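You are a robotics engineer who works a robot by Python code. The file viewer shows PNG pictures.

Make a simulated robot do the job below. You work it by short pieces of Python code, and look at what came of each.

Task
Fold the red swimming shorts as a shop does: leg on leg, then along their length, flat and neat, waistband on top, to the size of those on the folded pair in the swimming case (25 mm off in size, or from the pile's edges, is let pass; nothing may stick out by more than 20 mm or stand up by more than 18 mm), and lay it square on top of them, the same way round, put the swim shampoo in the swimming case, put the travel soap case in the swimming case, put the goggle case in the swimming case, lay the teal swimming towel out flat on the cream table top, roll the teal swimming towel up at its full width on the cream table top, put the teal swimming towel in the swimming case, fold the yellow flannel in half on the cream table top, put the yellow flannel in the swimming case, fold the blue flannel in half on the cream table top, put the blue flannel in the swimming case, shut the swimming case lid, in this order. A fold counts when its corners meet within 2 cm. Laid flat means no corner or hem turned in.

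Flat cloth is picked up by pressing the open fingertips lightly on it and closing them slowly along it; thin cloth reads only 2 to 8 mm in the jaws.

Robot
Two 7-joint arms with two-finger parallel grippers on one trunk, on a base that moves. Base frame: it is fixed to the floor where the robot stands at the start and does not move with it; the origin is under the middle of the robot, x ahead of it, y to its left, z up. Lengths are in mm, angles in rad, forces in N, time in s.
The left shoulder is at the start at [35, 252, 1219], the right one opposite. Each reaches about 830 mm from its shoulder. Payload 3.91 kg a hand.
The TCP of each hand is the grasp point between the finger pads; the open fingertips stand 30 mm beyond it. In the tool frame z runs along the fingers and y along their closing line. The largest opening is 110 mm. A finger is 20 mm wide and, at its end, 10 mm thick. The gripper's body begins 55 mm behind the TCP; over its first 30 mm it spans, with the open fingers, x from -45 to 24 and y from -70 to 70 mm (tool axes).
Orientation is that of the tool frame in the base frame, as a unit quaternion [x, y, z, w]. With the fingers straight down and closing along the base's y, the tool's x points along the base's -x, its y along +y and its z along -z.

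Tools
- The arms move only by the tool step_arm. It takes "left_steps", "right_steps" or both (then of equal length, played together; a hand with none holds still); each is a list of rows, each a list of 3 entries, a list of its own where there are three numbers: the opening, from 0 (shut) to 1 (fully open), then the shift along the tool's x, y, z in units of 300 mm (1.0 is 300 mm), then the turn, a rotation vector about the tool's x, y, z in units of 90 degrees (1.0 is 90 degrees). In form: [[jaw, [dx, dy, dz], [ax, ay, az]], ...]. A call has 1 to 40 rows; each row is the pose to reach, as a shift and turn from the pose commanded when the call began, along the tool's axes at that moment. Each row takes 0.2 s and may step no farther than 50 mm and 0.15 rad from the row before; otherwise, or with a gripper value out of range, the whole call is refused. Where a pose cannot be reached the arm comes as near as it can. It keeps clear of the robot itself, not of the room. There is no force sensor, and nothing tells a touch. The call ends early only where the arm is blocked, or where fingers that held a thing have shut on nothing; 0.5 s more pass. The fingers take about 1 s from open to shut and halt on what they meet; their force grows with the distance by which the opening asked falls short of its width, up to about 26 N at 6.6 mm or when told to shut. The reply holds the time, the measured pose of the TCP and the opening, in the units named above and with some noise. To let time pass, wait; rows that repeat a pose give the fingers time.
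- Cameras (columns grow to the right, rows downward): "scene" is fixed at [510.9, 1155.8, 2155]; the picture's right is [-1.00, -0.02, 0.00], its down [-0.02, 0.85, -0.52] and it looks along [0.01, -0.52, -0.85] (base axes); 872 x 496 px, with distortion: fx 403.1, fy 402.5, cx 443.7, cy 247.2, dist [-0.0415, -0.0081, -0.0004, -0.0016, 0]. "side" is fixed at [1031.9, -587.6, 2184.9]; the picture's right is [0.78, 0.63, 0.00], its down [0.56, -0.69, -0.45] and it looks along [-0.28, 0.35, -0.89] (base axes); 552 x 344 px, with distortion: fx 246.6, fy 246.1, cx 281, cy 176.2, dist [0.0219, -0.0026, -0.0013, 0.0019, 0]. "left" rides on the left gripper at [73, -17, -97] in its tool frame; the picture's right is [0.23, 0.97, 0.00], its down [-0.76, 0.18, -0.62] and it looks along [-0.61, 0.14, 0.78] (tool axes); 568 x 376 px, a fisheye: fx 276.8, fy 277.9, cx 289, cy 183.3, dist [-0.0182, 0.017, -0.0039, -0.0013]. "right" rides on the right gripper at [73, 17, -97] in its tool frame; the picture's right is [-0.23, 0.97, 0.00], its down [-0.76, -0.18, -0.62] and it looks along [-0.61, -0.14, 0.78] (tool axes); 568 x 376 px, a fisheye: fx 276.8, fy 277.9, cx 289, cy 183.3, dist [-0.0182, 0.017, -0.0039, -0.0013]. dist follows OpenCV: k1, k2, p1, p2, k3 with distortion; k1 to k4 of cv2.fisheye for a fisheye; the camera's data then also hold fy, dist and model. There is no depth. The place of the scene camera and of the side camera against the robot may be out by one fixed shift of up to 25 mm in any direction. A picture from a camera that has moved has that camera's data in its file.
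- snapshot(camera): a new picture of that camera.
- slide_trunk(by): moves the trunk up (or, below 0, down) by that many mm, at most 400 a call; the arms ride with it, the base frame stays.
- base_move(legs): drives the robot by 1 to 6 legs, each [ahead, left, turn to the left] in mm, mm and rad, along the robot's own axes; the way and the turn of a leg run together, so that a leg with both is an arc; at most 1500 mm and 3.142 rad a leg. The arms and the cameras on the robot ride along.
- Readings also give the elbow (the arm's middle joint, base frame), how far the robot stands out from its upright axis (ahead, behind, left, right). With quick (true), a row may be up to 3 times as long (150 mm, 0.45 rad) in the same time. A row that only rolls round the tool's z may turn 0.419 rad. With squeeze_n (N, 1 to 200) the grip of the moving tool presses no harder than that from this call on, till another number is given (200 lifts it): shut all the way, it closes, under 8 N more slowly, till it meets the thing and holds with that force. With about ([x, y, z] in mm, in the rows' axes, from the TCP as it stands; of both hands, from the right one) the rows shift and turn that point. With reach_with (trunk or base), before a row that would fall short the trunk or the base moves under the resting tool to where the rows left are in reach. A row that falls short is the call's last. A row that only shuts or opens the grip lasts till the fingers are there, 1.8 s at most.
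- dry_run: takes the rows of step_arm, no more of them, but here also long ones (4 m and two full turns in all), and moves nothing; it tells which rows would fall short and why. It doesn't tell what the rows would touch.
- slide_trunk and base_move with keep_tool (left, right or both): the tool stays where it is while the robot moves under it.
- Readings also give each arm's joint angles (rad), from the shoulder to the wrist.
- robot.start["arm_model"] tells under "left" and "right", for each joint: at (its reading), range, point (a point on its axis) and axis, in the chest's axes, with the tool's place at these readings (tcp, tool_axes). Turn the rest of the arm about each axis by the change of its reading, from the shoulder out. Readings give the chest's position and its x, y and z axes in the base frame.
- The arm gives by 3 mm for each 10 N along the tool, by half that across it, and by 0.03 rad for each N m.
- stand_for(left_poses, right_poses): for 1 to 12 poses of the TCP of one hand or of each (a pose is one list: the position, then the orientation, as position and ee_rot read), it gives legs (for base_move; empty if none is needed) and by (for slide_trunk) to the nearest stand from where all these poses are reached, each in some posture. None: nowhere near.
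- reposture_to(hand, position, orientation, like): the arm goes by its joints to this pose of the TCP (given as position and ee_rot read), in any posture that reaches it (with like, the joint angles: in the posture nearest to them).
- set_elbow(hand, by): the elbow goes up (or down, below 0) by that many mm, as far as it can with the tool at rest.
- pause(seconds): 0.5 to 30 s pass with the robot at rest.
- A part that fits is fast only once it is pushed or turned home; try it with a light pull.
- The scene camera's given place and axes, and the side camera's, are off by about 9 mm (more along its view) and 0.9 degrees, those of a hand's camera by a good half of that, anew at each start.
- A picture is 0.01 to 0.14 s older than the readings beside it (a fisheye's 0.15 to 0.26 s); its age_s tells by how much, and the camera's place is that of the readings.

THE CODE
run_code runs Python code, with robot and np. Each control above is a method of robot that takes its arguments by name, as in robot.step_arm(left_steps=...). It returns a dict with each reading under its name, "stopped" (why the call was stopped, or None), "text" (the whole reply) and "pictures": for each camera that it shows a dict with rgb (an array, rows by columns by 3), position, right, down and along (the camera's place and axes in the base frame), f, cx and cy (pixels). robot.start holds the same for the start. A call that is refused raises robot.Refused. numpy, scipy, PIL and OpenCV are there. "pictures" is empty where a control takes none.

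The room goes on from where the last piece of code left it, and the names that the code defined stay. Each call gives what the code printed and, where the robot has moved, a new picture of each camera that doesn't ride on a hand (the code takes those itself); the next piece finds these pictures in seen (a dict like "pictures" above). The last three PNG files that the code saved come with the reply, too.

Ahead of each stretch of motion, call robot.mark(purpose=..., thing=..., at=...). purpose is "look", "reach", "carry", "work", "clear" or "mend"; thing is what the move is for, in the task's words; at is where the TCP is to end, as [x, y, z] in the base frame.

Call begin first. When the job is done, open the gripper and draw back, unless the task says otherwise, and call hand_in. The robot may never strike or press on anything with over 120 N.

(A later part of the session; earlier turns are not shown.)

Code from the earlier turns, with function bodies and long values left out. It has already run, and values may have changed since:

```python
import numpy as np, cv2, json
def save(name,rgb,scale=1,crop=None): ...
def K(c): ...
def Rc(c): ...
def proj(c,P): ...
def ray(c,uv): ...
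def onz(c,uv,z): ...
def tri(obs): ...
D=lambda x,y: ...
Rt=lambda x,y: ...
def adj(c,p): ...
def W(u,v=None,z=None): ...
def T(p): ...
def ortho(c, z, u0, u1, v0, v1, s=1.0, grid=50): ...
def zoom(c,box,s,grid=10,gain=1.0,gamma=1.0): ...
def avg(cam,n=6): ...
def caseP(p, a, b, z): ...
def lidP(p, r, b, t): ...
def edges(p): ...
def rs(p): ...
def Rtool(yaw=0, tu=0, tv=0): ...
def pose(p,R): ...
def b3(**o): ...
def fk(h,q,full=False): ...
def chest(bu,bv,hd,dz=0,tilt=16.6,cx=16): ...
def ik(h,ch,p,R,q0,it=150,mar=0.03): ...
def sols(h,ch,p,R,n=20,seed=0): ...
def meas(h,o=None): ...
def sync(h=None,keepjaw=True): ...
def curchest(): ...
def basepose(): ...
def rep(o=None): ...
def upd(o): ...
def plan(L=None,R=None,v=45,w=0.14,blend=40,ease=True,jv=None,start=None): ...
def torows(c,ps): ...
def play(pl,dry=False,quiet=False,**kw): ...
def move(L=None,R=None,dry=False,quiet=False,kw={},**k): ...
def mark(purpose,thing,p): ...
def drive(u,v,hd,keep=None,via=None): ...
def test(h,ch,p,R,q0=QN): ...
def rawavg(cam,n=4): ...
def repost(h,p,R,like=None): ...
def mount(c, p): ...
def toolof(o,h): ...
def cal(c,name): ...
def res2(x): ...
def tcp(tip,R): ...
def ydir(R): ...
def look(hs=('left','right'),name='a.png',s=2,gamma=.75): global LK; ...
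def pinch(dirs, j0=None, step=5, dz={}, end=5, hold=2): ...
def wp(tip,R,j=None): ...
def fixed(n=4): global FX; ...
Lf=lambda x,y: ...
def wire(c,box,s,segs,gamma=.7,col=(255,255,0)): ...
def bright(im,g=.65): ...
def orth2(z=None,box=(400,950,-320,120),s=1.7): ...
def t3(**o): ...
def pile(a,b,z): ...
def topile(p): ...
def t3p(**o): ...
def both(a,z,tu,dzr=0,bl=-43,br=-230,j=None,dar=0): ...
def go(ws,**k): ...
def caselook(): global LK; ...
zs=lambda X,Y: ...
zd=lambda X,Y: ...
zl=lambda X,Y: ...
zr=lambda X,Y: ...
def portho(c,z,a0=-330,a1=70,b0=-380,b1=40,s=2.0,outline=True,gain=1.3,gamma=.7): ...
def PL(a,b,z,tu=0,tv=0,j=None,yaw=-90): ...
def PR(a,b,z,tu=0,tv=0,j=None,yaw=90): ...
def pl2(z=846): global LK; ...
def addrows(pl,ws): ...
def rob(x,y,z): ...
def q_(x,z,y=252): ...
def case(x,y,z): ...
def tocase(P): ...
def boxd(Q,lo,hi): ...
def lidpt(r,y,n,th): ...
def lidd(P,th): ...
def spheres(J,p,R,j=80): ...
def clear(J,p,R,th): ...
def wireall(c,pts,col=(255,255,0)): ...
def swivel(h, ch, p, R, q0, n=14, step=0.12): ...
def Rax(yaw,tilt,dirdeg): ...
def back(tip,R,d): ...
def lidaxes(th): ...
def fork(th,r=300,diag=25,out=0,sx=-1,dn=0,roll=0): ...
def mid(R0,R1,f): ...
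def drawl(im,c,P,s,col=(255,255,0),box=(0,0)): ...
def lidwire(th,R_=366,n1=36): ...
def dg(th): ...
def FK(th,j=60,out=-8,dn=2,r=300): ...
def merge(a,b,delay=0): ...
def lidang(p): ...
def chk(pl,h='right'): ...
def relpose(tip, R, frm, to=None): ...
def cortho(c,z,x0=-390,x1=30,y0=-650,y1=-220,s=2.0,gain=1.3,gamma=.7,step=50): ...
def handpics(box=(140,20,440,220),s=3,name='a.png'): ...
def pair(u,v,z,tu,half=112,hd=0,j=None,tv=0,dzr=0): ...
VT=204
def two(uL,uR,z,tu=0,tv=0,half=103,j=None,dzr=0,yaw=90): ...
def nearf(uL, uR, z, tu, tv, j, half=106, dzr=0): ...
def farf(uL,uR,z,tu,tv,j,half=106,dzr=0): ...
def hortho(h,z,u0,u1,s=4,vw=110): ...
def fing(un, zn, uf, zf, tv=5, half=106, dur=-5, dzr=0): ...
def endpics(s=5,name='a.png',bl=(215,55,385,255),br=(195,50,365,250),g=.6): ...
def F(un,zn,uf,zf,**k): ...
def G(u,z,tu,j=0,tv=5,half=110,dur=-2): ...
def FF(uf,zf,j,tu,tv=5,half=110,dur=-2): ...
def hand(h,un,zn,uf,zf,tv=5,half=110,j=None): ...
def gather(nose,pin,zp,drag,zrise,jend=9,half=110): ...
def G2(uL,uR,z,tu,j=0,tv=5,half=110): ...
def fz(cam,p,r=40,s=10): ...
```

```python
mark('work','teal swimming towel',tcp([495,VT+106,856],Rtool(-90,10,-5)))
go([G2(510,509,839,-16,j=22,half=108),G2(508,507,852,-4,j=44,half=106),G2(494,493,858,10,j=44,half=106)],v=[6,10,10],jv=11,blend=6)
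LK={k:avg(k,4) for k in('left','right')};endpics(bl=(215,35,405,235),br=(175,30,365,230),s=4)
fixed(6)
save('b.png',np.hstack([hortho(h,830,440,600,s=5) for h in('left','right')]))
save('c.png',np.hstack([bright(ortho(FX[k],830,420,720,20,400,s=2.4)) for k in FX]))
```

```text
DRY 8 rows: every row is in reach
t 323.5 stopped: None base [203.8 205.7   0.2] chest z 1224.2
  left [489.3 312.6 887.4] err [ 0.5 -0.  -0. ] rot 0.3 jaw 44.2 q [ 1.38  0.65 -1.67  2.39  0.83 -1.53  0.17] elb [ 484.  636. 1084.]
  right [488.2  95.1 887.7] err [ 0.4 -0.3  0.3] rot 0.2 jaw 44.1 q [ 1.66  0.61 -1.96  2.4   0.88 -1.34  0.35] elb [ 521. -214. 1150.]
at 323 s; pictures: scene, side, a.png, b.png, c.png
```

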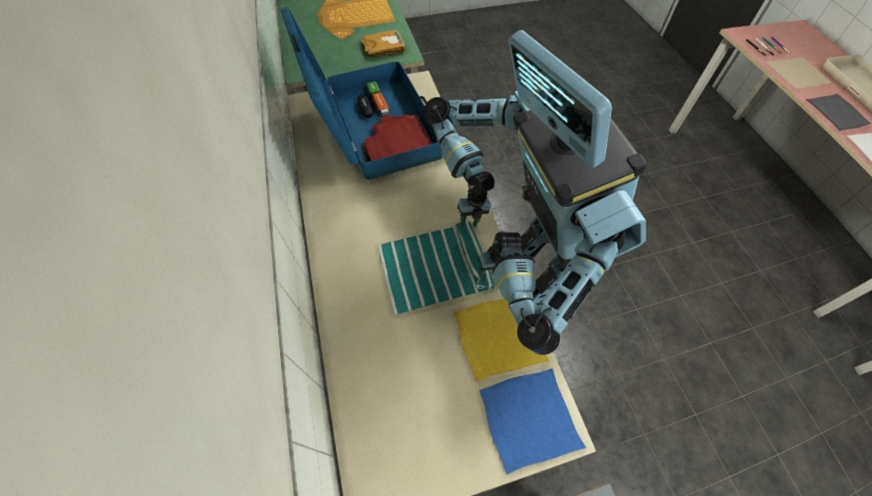

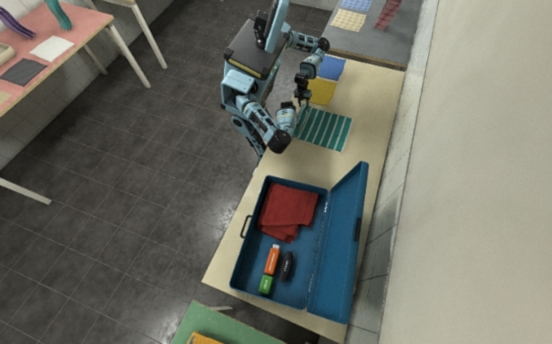

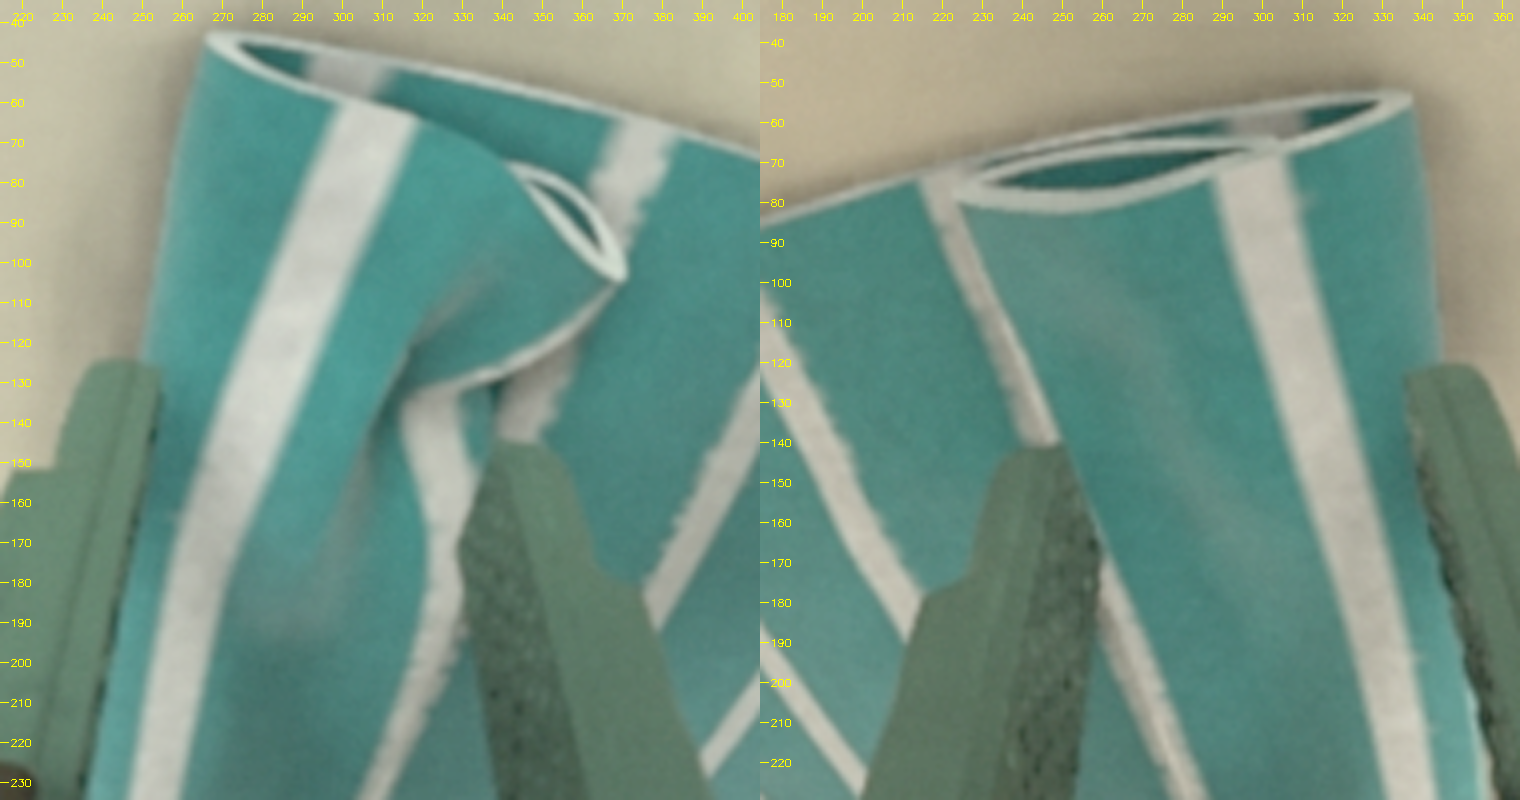

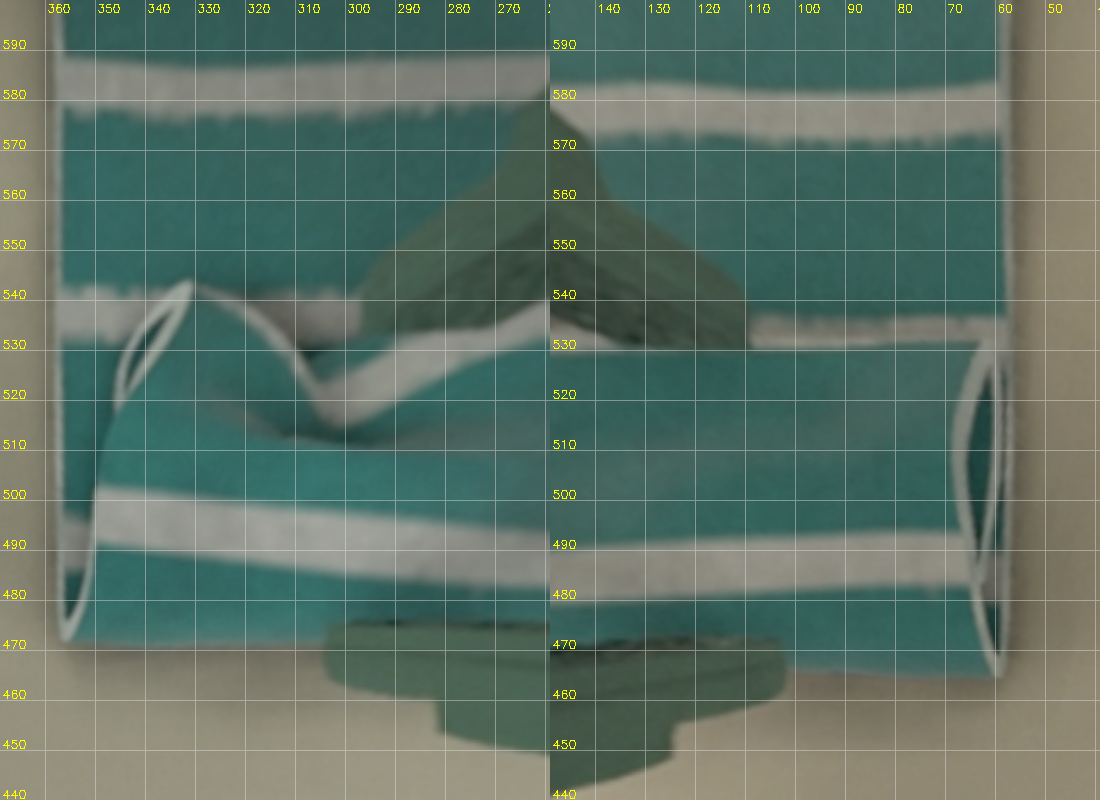

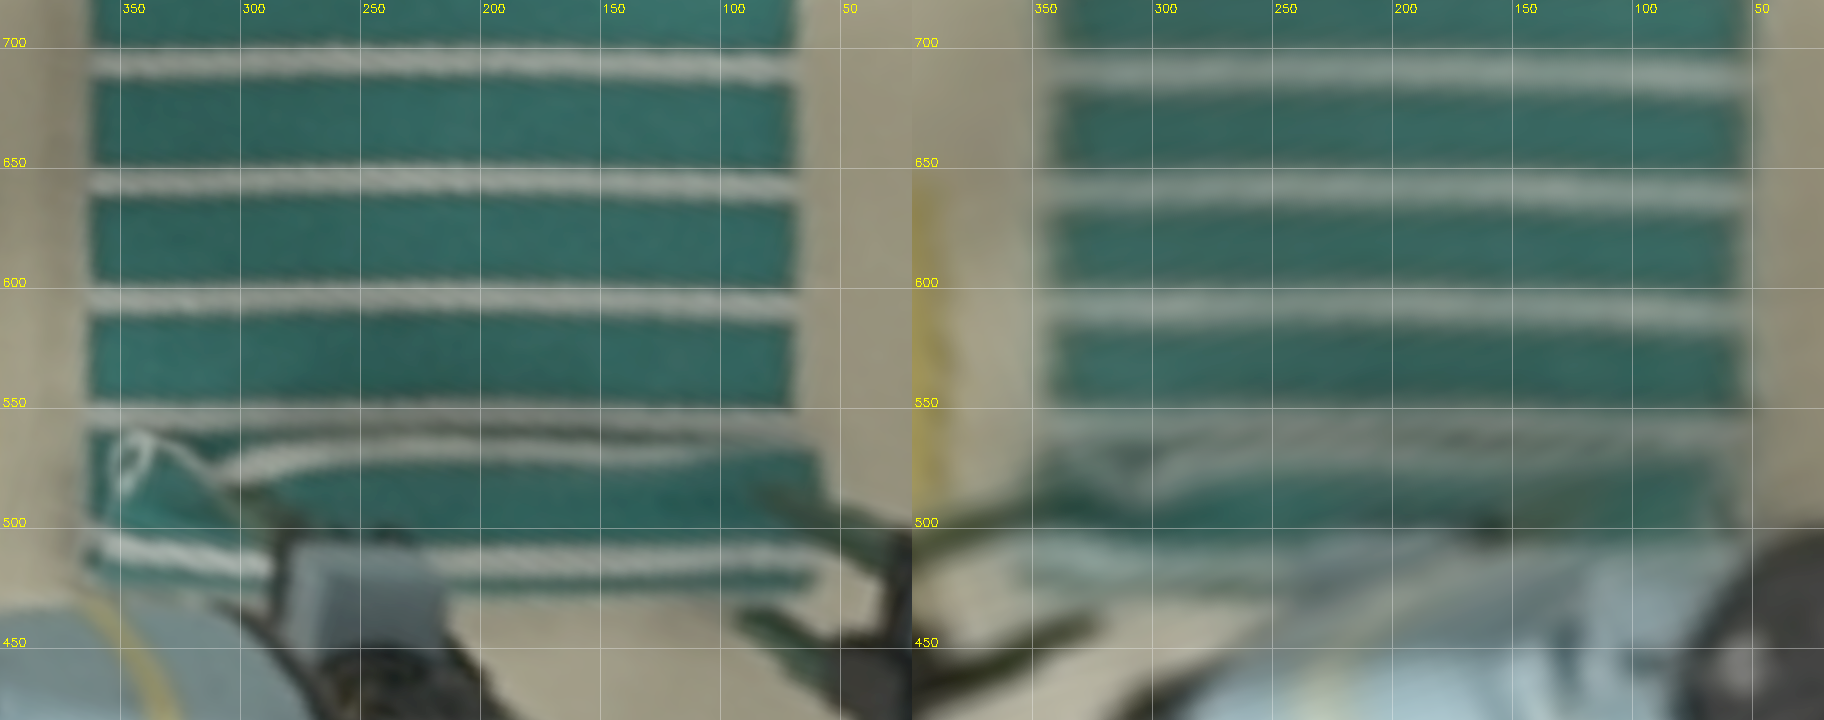

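```python
VT=208
def wedge(nose,pin,zp,jend=15,tuend=35,half=104,tv=5,drag=0):
    ws=[]
    for f in (0,.3,.6,.85,1):
        w=[]
        for i,h in enumerate(('left','right')):
            d0=pin[i]-(nose[i]-6);d1=jend*np.cos(np.radians(tuend));d=d0+(d1-d0)*f;uf=pin[i]-drag*f
            zn=818.5
            for k in range(6):
                zf=max(zp,zn+jend*np.sin(np.radians(tuend))*f);tu=np.arctan2(zf-zn,d);zn=817.3+6.5*np.sin(tu)
            w.append(hand(h,uf-d,zn,uf,zf,half=half,tv=tv))
        ws.append(tuple(w))
    return ws
ws=wedge((471,466),(507,502),829,jend=15,tuend=33)
for w in ws: print(w[0][0].round(1),round(w[0][2],1),T(w[0][1][:,2]).round(2))
mark('work','teal swimming towel',ws[-1][0][0])
pre=(hand('left',463,838,507,849,half=104),hand('right',458,838,502,849,half=104))
go([pre]+ws,v=[12,9,6,6,6,6],jv=7,blend=3)
LK={k:avg(k,4) for k in('left','right')};endpics(bl=(215,35,405,235),br=(175,30,365,230),s=4)
```

```text
[478.9 314.6 853. ] 43.2 [ 0.24 -0.09 -0.97]
[481.9 314.6 852.7] 34.6 [ 0.28 -0.09 -0.95]
[484.1 314.6 852.2] 26.1 [ 0.36 -0.09 -0.93]
[484.8 314.5 851.2] 19.1 [ 0.46 -0.08 -0.89]
[484.4 314.5 850. ] 15.0 [ 0.54 -0.08 -0.84]
DRY 10 rows: every row is in reach
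t 325.8 stopped: None base [203.7 205.6   0.2] chest z 1224.3
  left [478.3 315.  853.8] err [-6.1  0.5  3.8] rot 0.9 jaw 13.6 q [ 1.24  0.61 -1.91  2.43  0.16 -1.66  0.32] elb [ 465.  625. 1042.]
  right [474.2 101.6 853.1] err [-5.2  0.1  3.1] rot 0.3 jaw 15.4 q [ 1.48  0.47 -2.16  2.43  0.24 -1.65  0.61] elb [ 520. -174. 1088.]
at 326 s; pictures: scene, side, a.png
```

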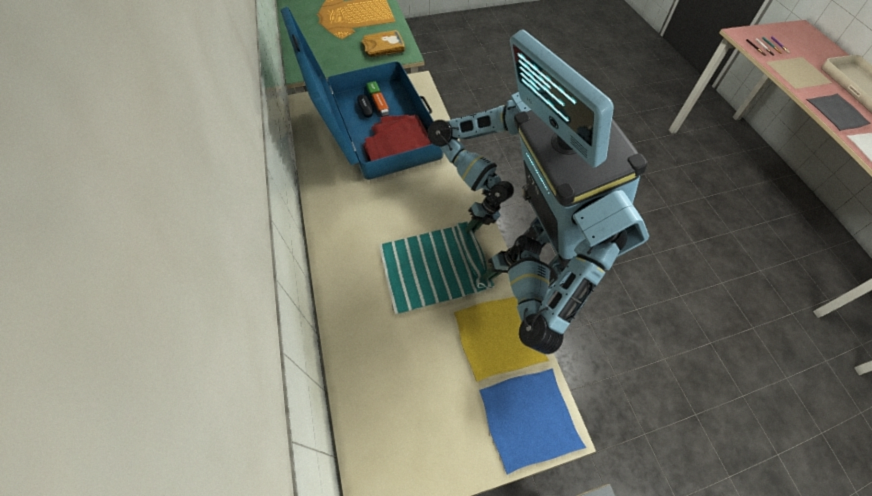

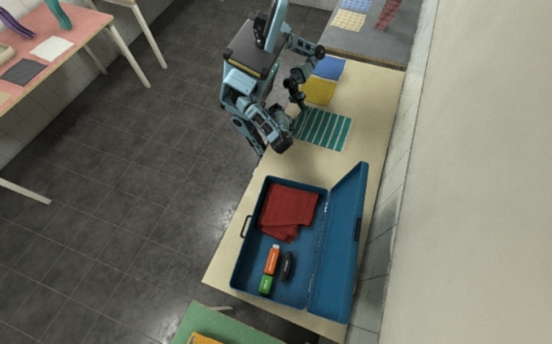

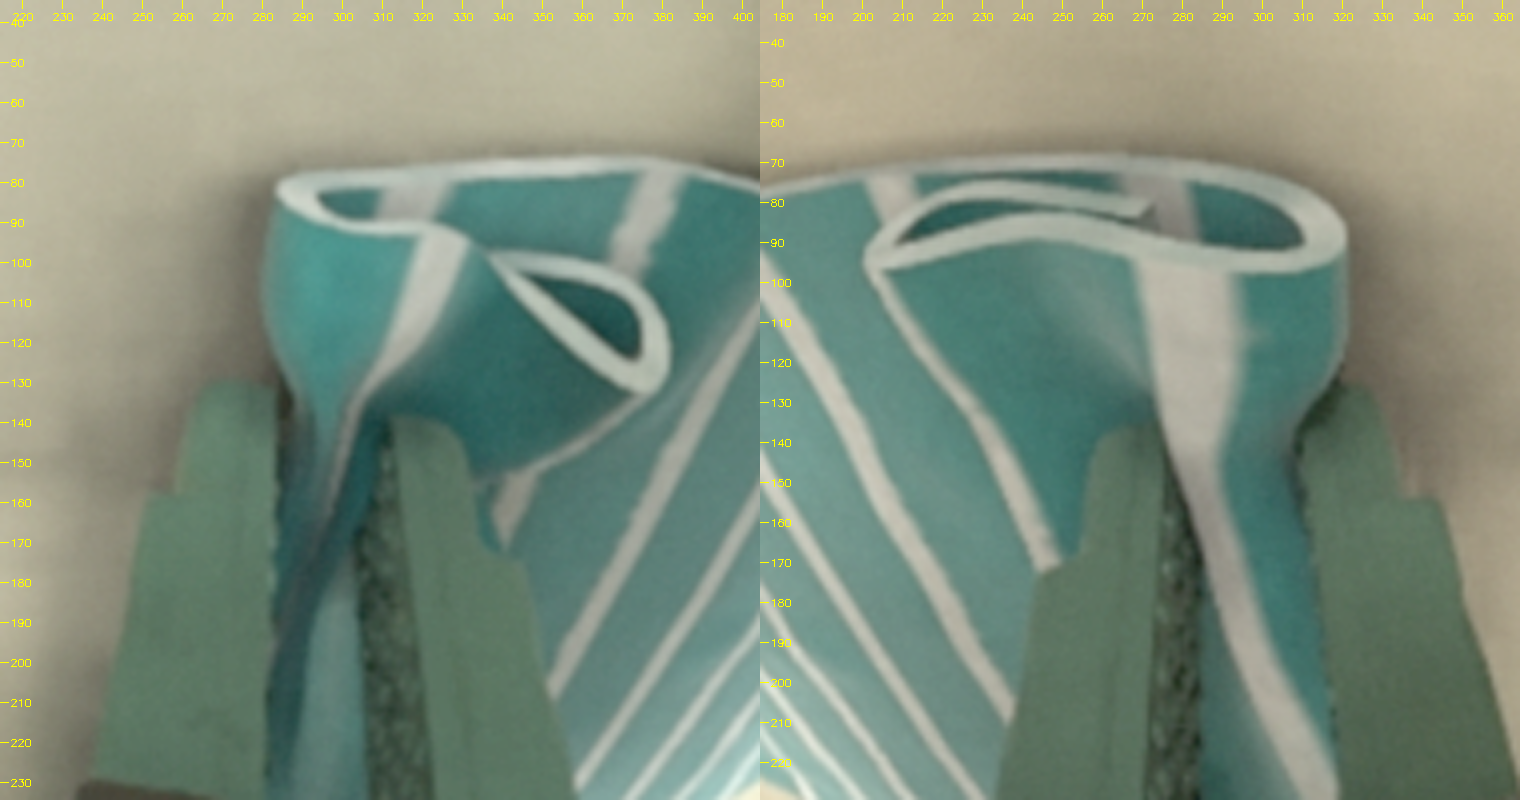

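```python
mark('work','teal swimming towel',tcp([500,VT+104,830],Rtool(-90,30,-5)))
pl=plan([G2(499,494,829,30,j=10,half=104)[0],G2(501,496,828,26,j=0,half=104)[0]],[G2(499,494,829,30,j=10,half=104)[1],G2(501,496,828,26,j=0,half=104)[1]],v=4,jv=5)
for h in pl: pl[h]+=[pl[h][-1]]*2
play(pl,squeeze_n=12)
LK={k:avg(k,4) for k in('left','right')};endpics(bl=(215,35,405,235),br=(175,30,365,230),s=4)
fixed(6)
save('c.png',np.hstack([bright(ortho(FX[k],830,420,720,20,400,s=2.4)) for k in FX]))
```

```text
t 327.2 stopped: None base [203.8 205.7   0.2] chest z 1224.2
  left [488.  314.  855.4] err [ 0.1 -0.6  0.5] rot 0.3 jaw 7.0 q [ 1.27  0.63 -1.84  2.41  0.33 -1.6   0.28] elb [ 470.  630. 1052.]
  right [482.5 101.3 854.8] err [-0.3 -0.2 -0.1] rot 0.2 jaw 12.7 q [ 1.52  0.52 -2.1   2.42  0.4  -1.52  0.55] elb [ 520. -188. 1104.]
at 327 s; pictures: scene, side, a.png, c.png
```

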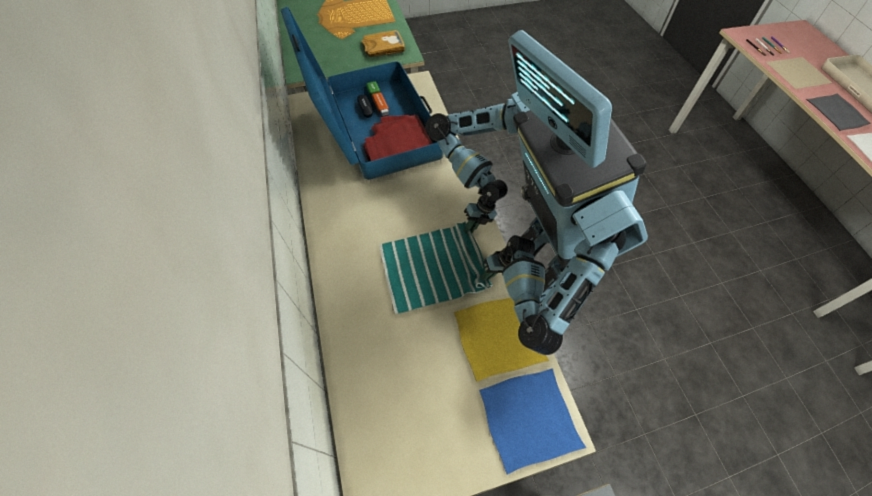

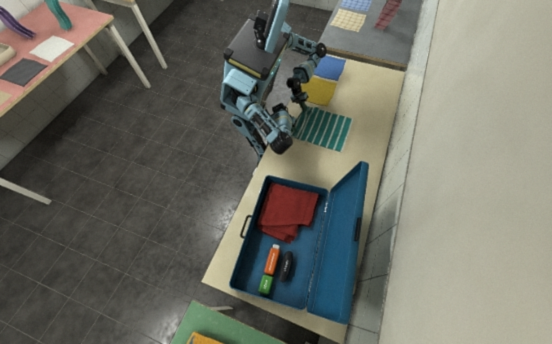

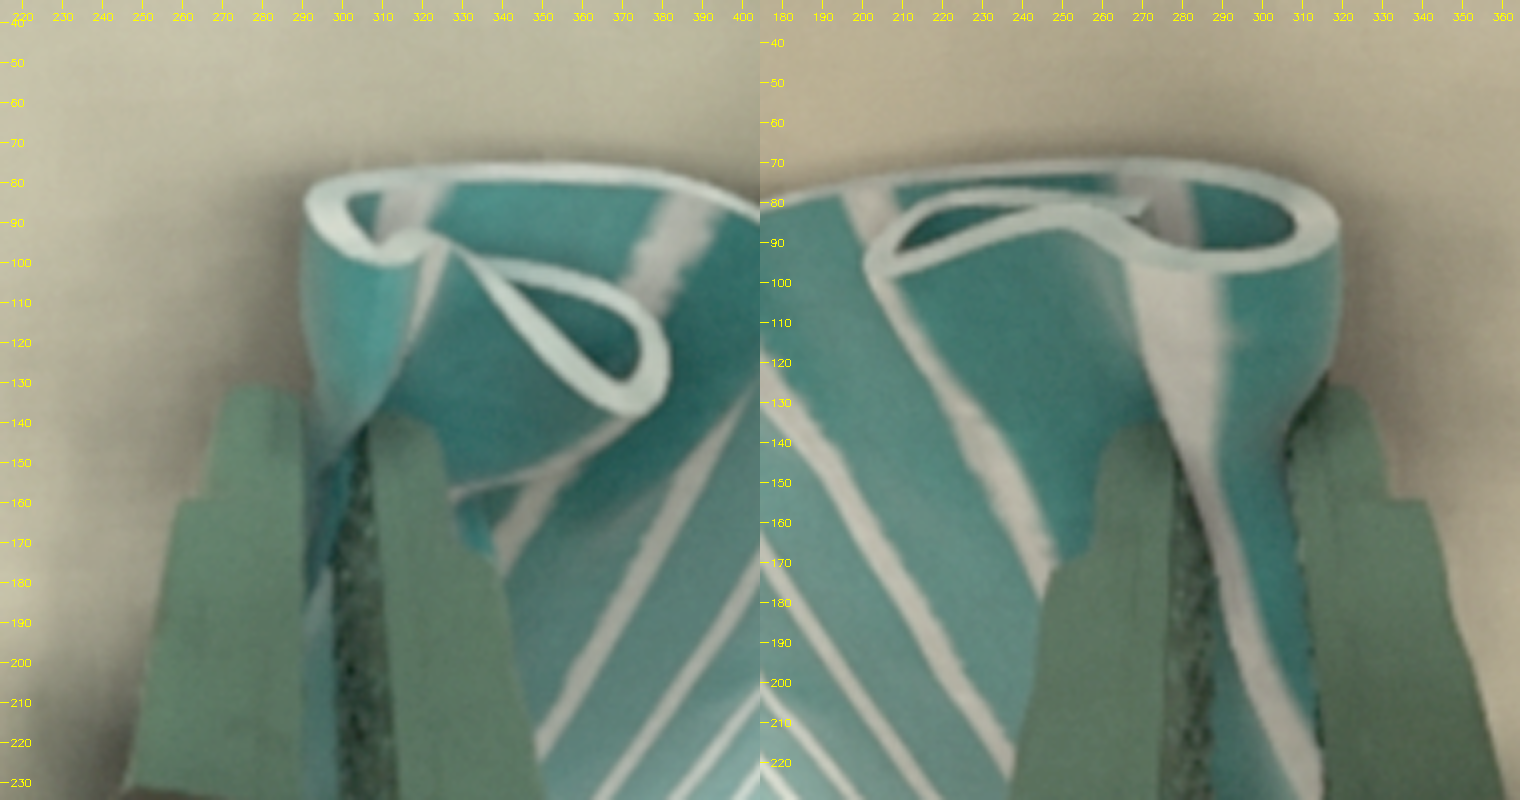

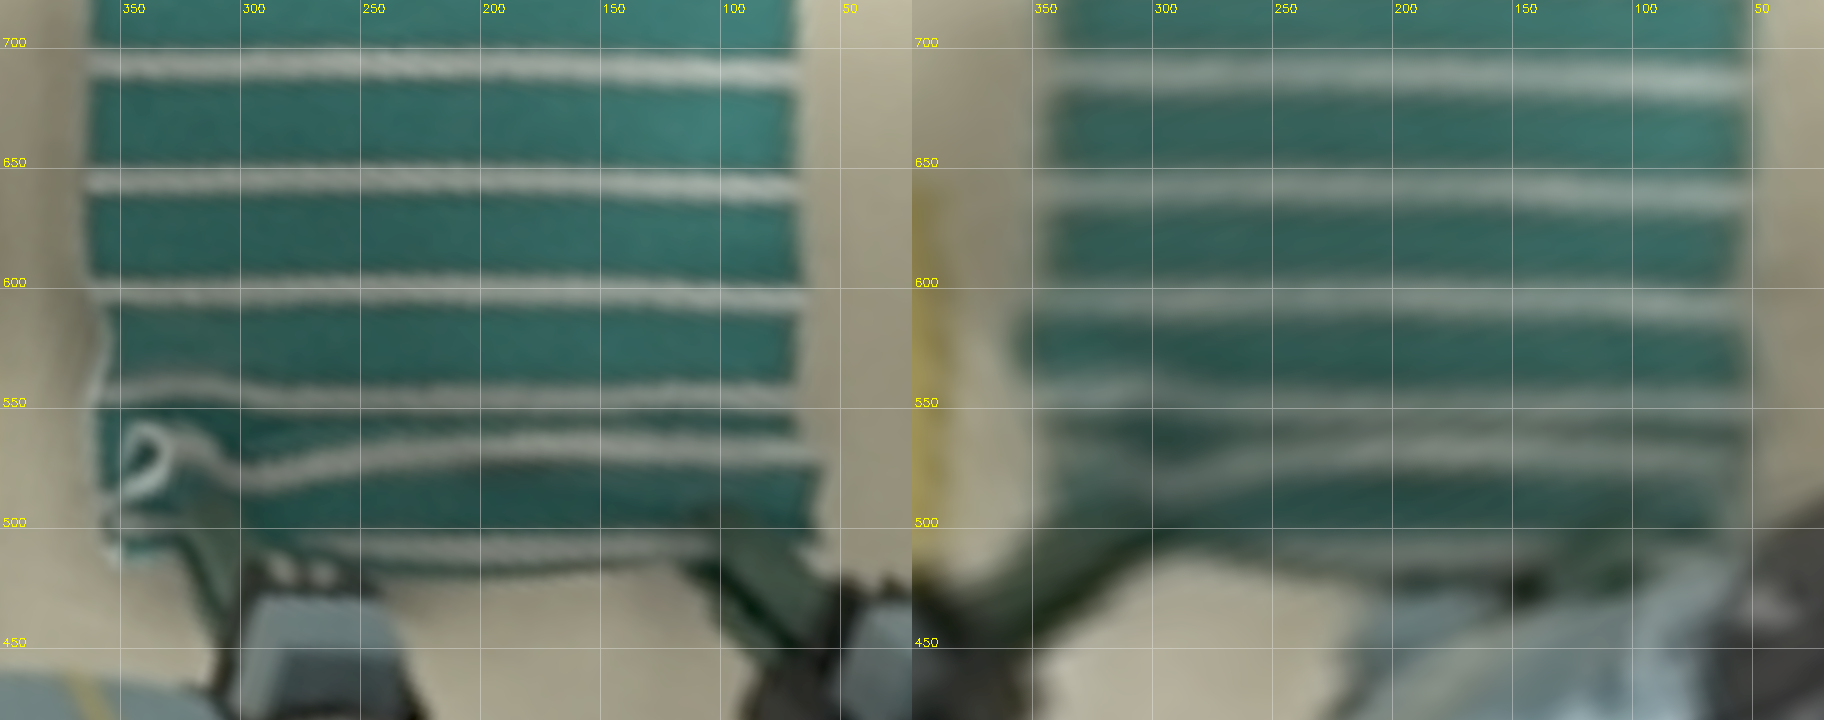

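```python
mark('work','teal swimming towel',tcp([592,VT+105,839],Rtool(-90,-44,-8)))
go([G2(464,460,835,4,half=104),G2(494,491,847,-4,half=105),G2(535,533,850,-20,half=106,tv=6),G2(572,570,847,-35,half=106,tv=8),G2(592,590,839,-44,half=105,tv=8)],v=[16,14,14,12,9],blend=8)
LK={k:avg(k,4) for k in('left','right')};endpics(bl=(215,35,405,235),br=(175,30,365,230),s=4)
fixed(6)
save('c.png',np.hstack([bright(ortho(FX[k],830,420,720,20,400,s=2.4)) for k in FX]))
```

```text
DRY 17 rows: every row is in reach
t 330.9 stopped: None base [203.8 205.7   0.2] chest z 1224.0
  left [612.4 316.2 860.5] err [-0.4 -0.5  0.2] rot 0.3 jaw 6.5 q [ 1.4   0.35 -1.48  1.18  1.86 -1.76 -0.74] elb [ 527.  544. 1076.]
  right [610.7  99.4 860.7] err [-0.1  0.2  0.4] rot 0.4 jaw 8.0 q [ 1.55  0.35 -1.77  1.19  2.08 -1.61 -0.78] elb [ 546. -131. 1114.]
at 331 s; pictures: scene, side, a.png, c.png
```

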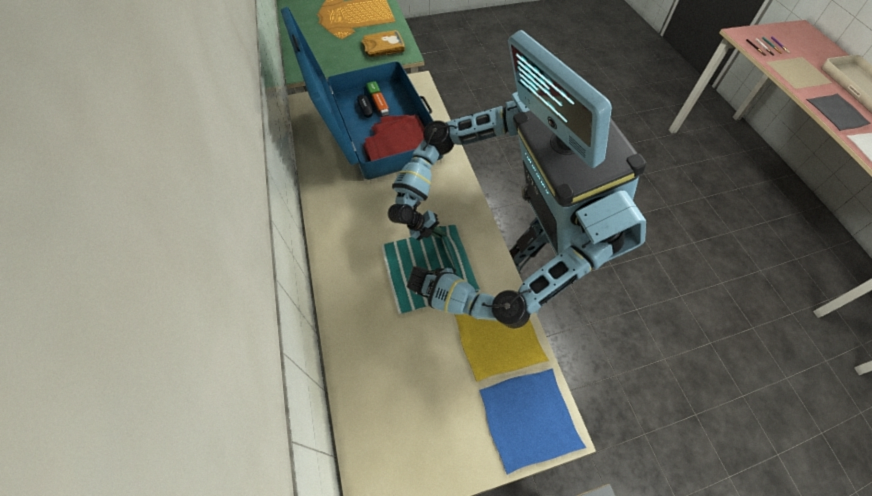

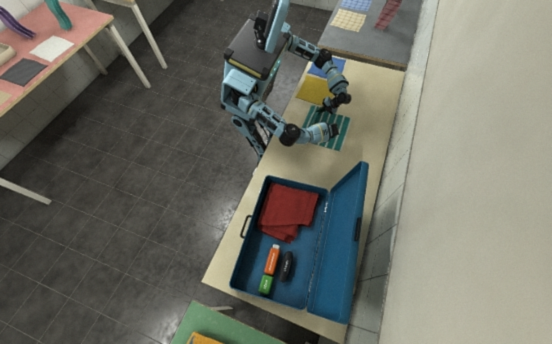

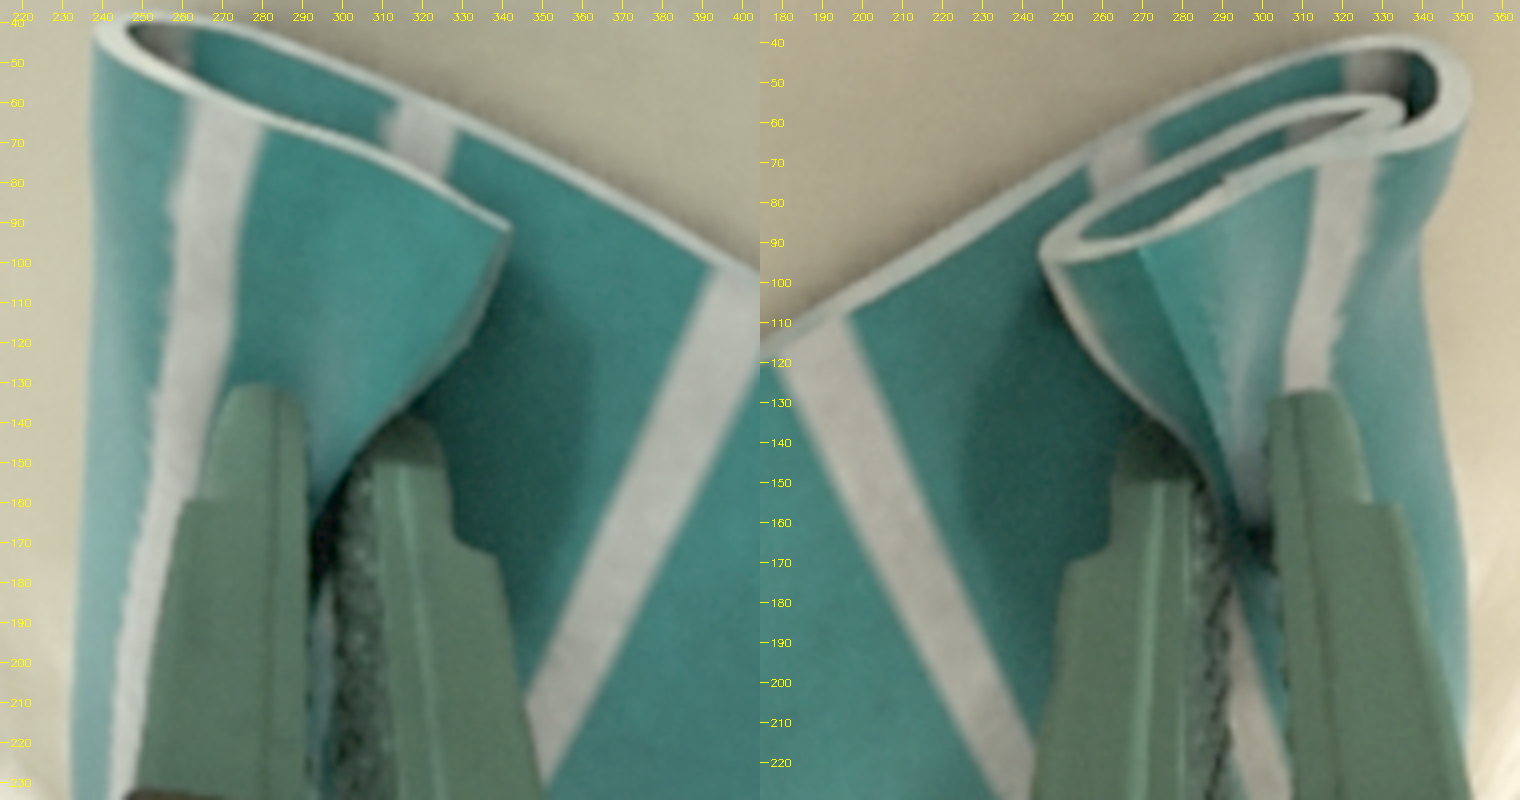

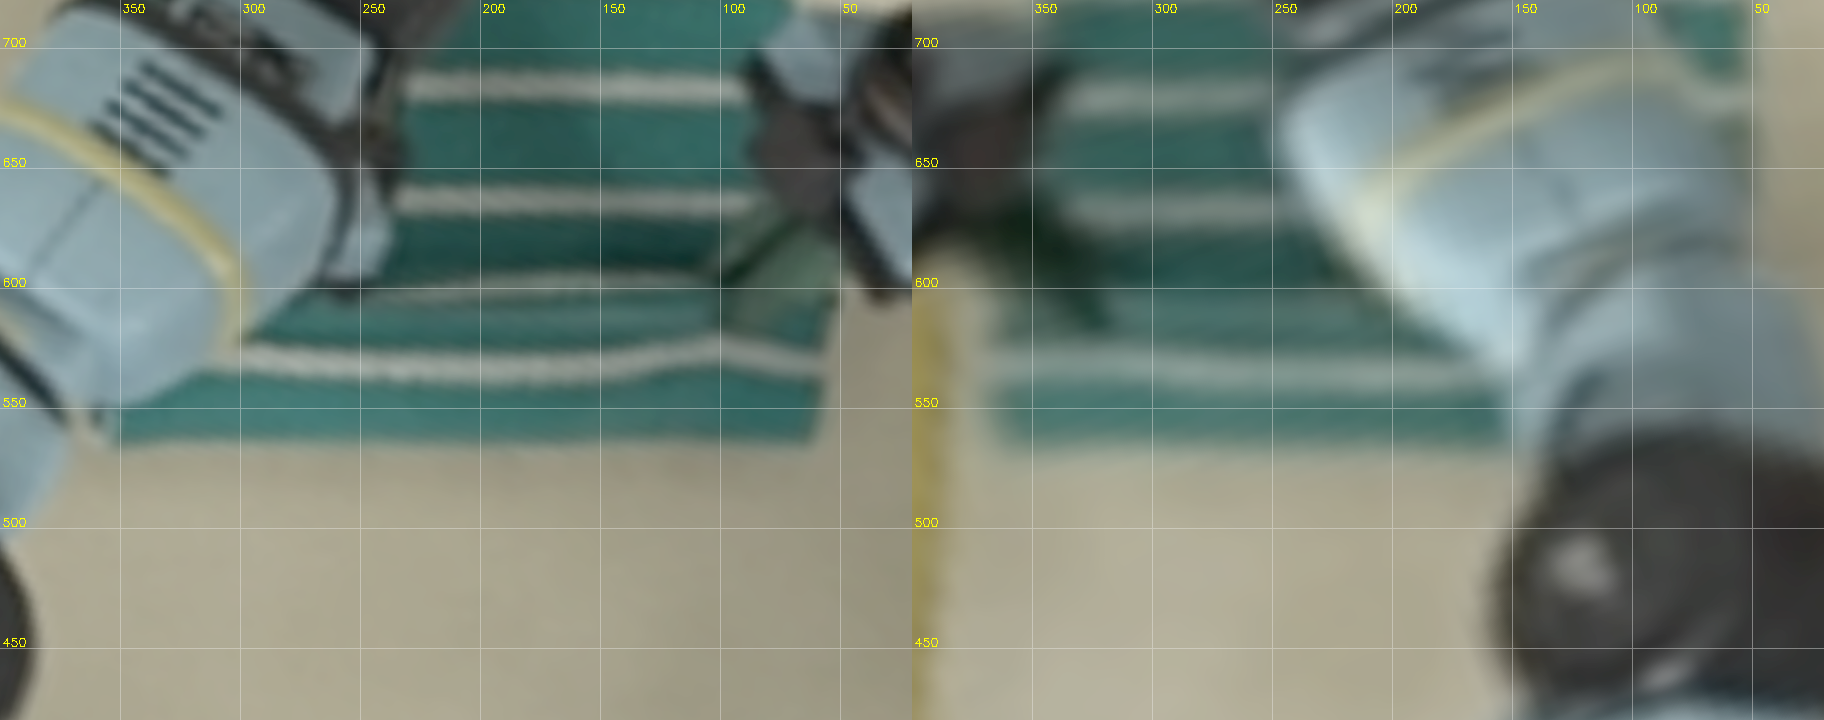

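```python
mark('work','teal swimming towel',tcp([545,VT+104,862],Rtool(-90,10,-5)))
go([FF(597,837,20,-44,8,105),FF(616,845,28,-38,8,105),FF(610,864,46,-14,half=104),FF(568,868,46,8,half=104)],v=[8,11,15,18],jv=13,blend=10)
LK={k:avg(k,4) for k in('left','right')};endpics(bl=(215,25,435,225),br=(145,20,365,220),s=4)
fixed(6)
save('b.png',np.hstack([hortho(h,832,490,650,s=5) for h in('left','right')]))
save('c.png',np.hstack([bright(ortho(FX[k],830,460,860,20,400,s=2.2)) for k in FX]))
```

```text
DRY 11 rows: every row is in reach
t 333.6 stopped: None base [203.8 205.7   0.2] chest z 1223.0
  left [541.6 315.  894.7] err [0.5 0.3 0.3] rot 0.2 jaw 45.6 q [ 1.49  0.66 -1.65  2.24  1.   -1.43  0.05] elb [ 498.  638. 1111.]
  right [538.6 101.2 894.7] err [-0.4 -0.2  0.3] rot 0.1 jaw 45.0 q [ 1.77  0.59 -1.96  2.25  1.06 -1.22  0.21] elb [ 532. -208. 1179.]
at 334 s; pictures: scene, side, a.png, b.png, c.png
```

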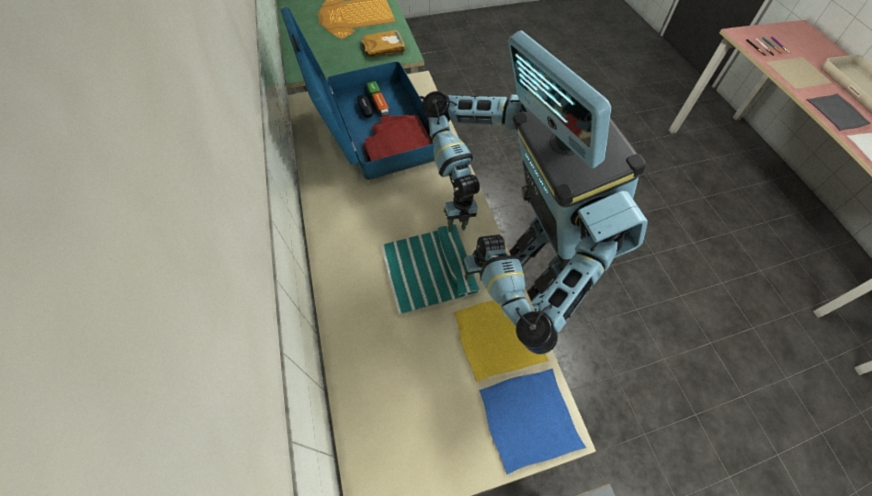

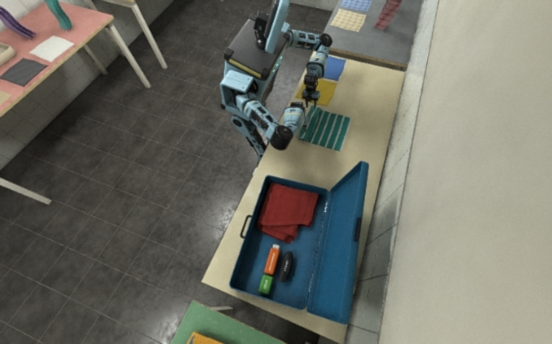

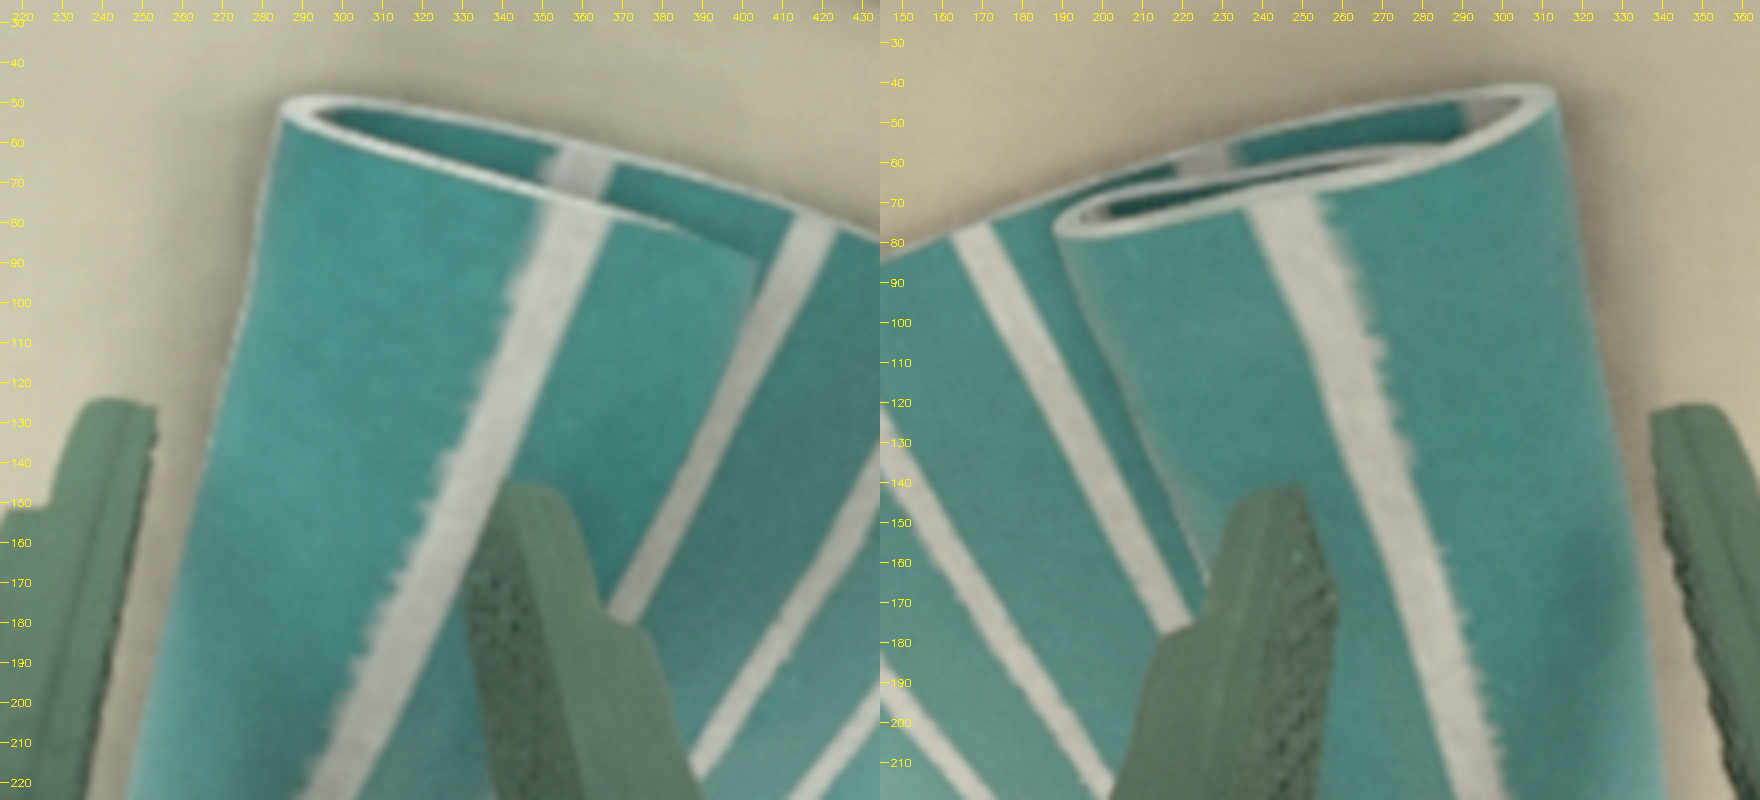

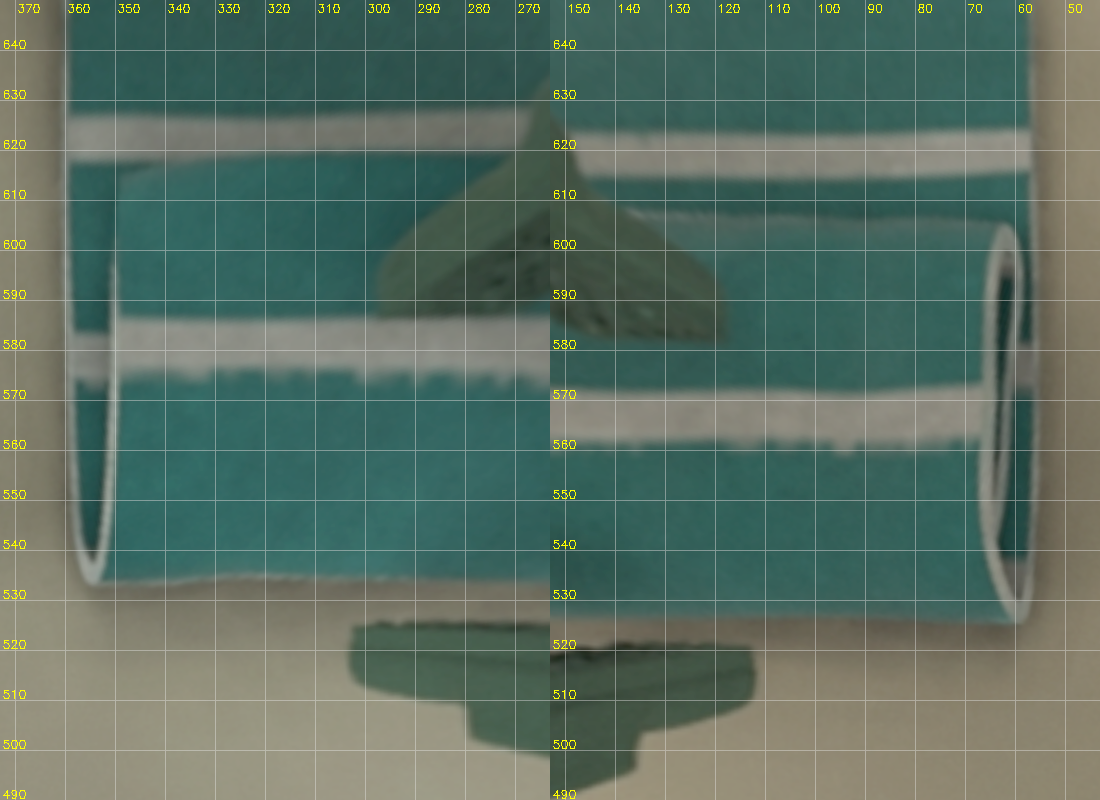

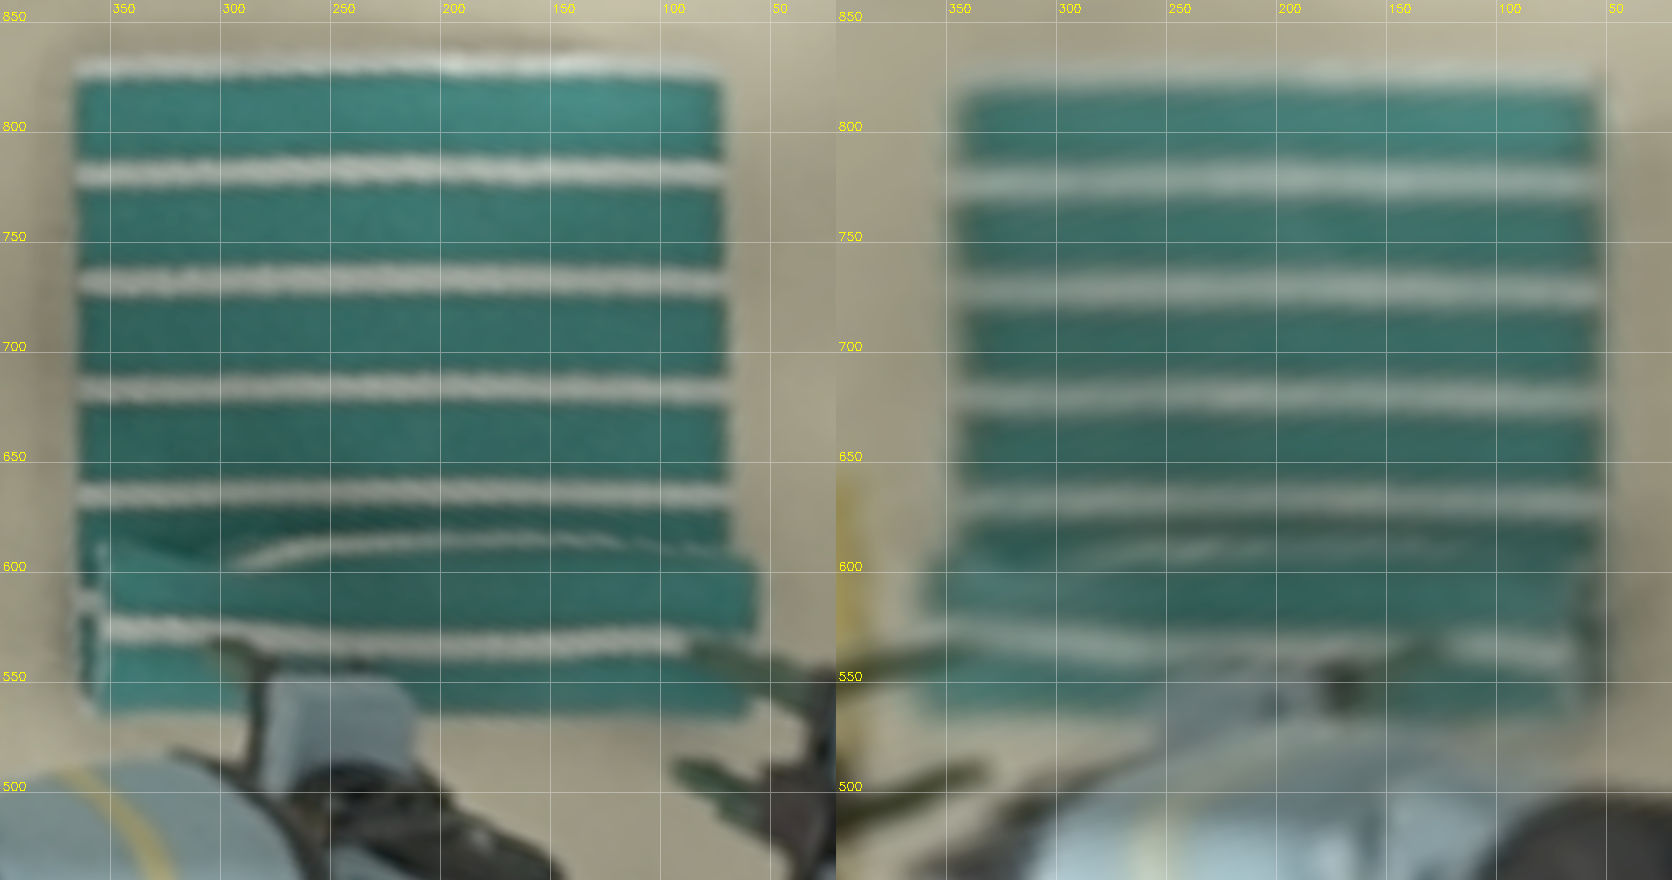

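```python
def H2(L,R,**k):
    k.setdefault('half',104);return hand('left',*L,**k),hand('right',*R,**k)
mark('work','teal swimming towel',tcp([535,VT+104,824],Rtool(-90,4,-5)))
go([H2((520,858,623,862),(512,858,615,862)),H2((520,821.5,623,826),(512,821.5,615,826))],v=[18,12],jv=20,blend=6)
go([H2((494,821.5,571,826),(489,821.5,565,826))],v=9)
LK={k:avg(k,4) for k in('left','right')};endpics(bl=(195,35,415,235),br=(165,30,385,230),s=4)
fixed(6)
save('c.png',np.hstack([bright(ortho(FX[k],830,460,860,20,400,s=2.2)) for k in FX]))
```

```text
DRY 7 rows: every row is in reach
t 335.4 stopped: None base [203.8 205.6   0.2] chest z 1222.7
  left [570.2 314.5 854.1] err [ 0.  -0.2  0.5] rot 0.3 jaw 102.7 q [ 1.44  0.62 -1.65  2.03  1.08 -1.35 -0.12] elb [ 499.  628. 1097.]
  right [562.  101.6 853.9] err [-0.2  0.2  0.3] rot 0.3 jaw 103.0 q [ 1.72  0.56 -1.98  2.06  1.16 -1.12  0.04] elb [ 534. -199. 1162.]
DRY 6 rows: every row is in reach
t 336.8 stopped: None base [203.8 205.7   0.2] chest z 1222.7
  left [531.  314.8 853.5] err [ 0.2  0.1 -0.1] rot 0.3 jaw 79.1 q [ 1.41  0.65 -1.68  2.16  0.99 -1.38 -0.01] elb [ 489.  636. 1088.]
  right [524.6 101.2 853.8] err [-0.6 -0.2  0.2] rot 0.4 jaw 76.2 q [ 1.69  0.57 -2.    2.18  1.05 -1.17  0.18] elb [ 530. -203. 1154.]
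at 337 s; pictures: scene, side, a.png, c.png
```

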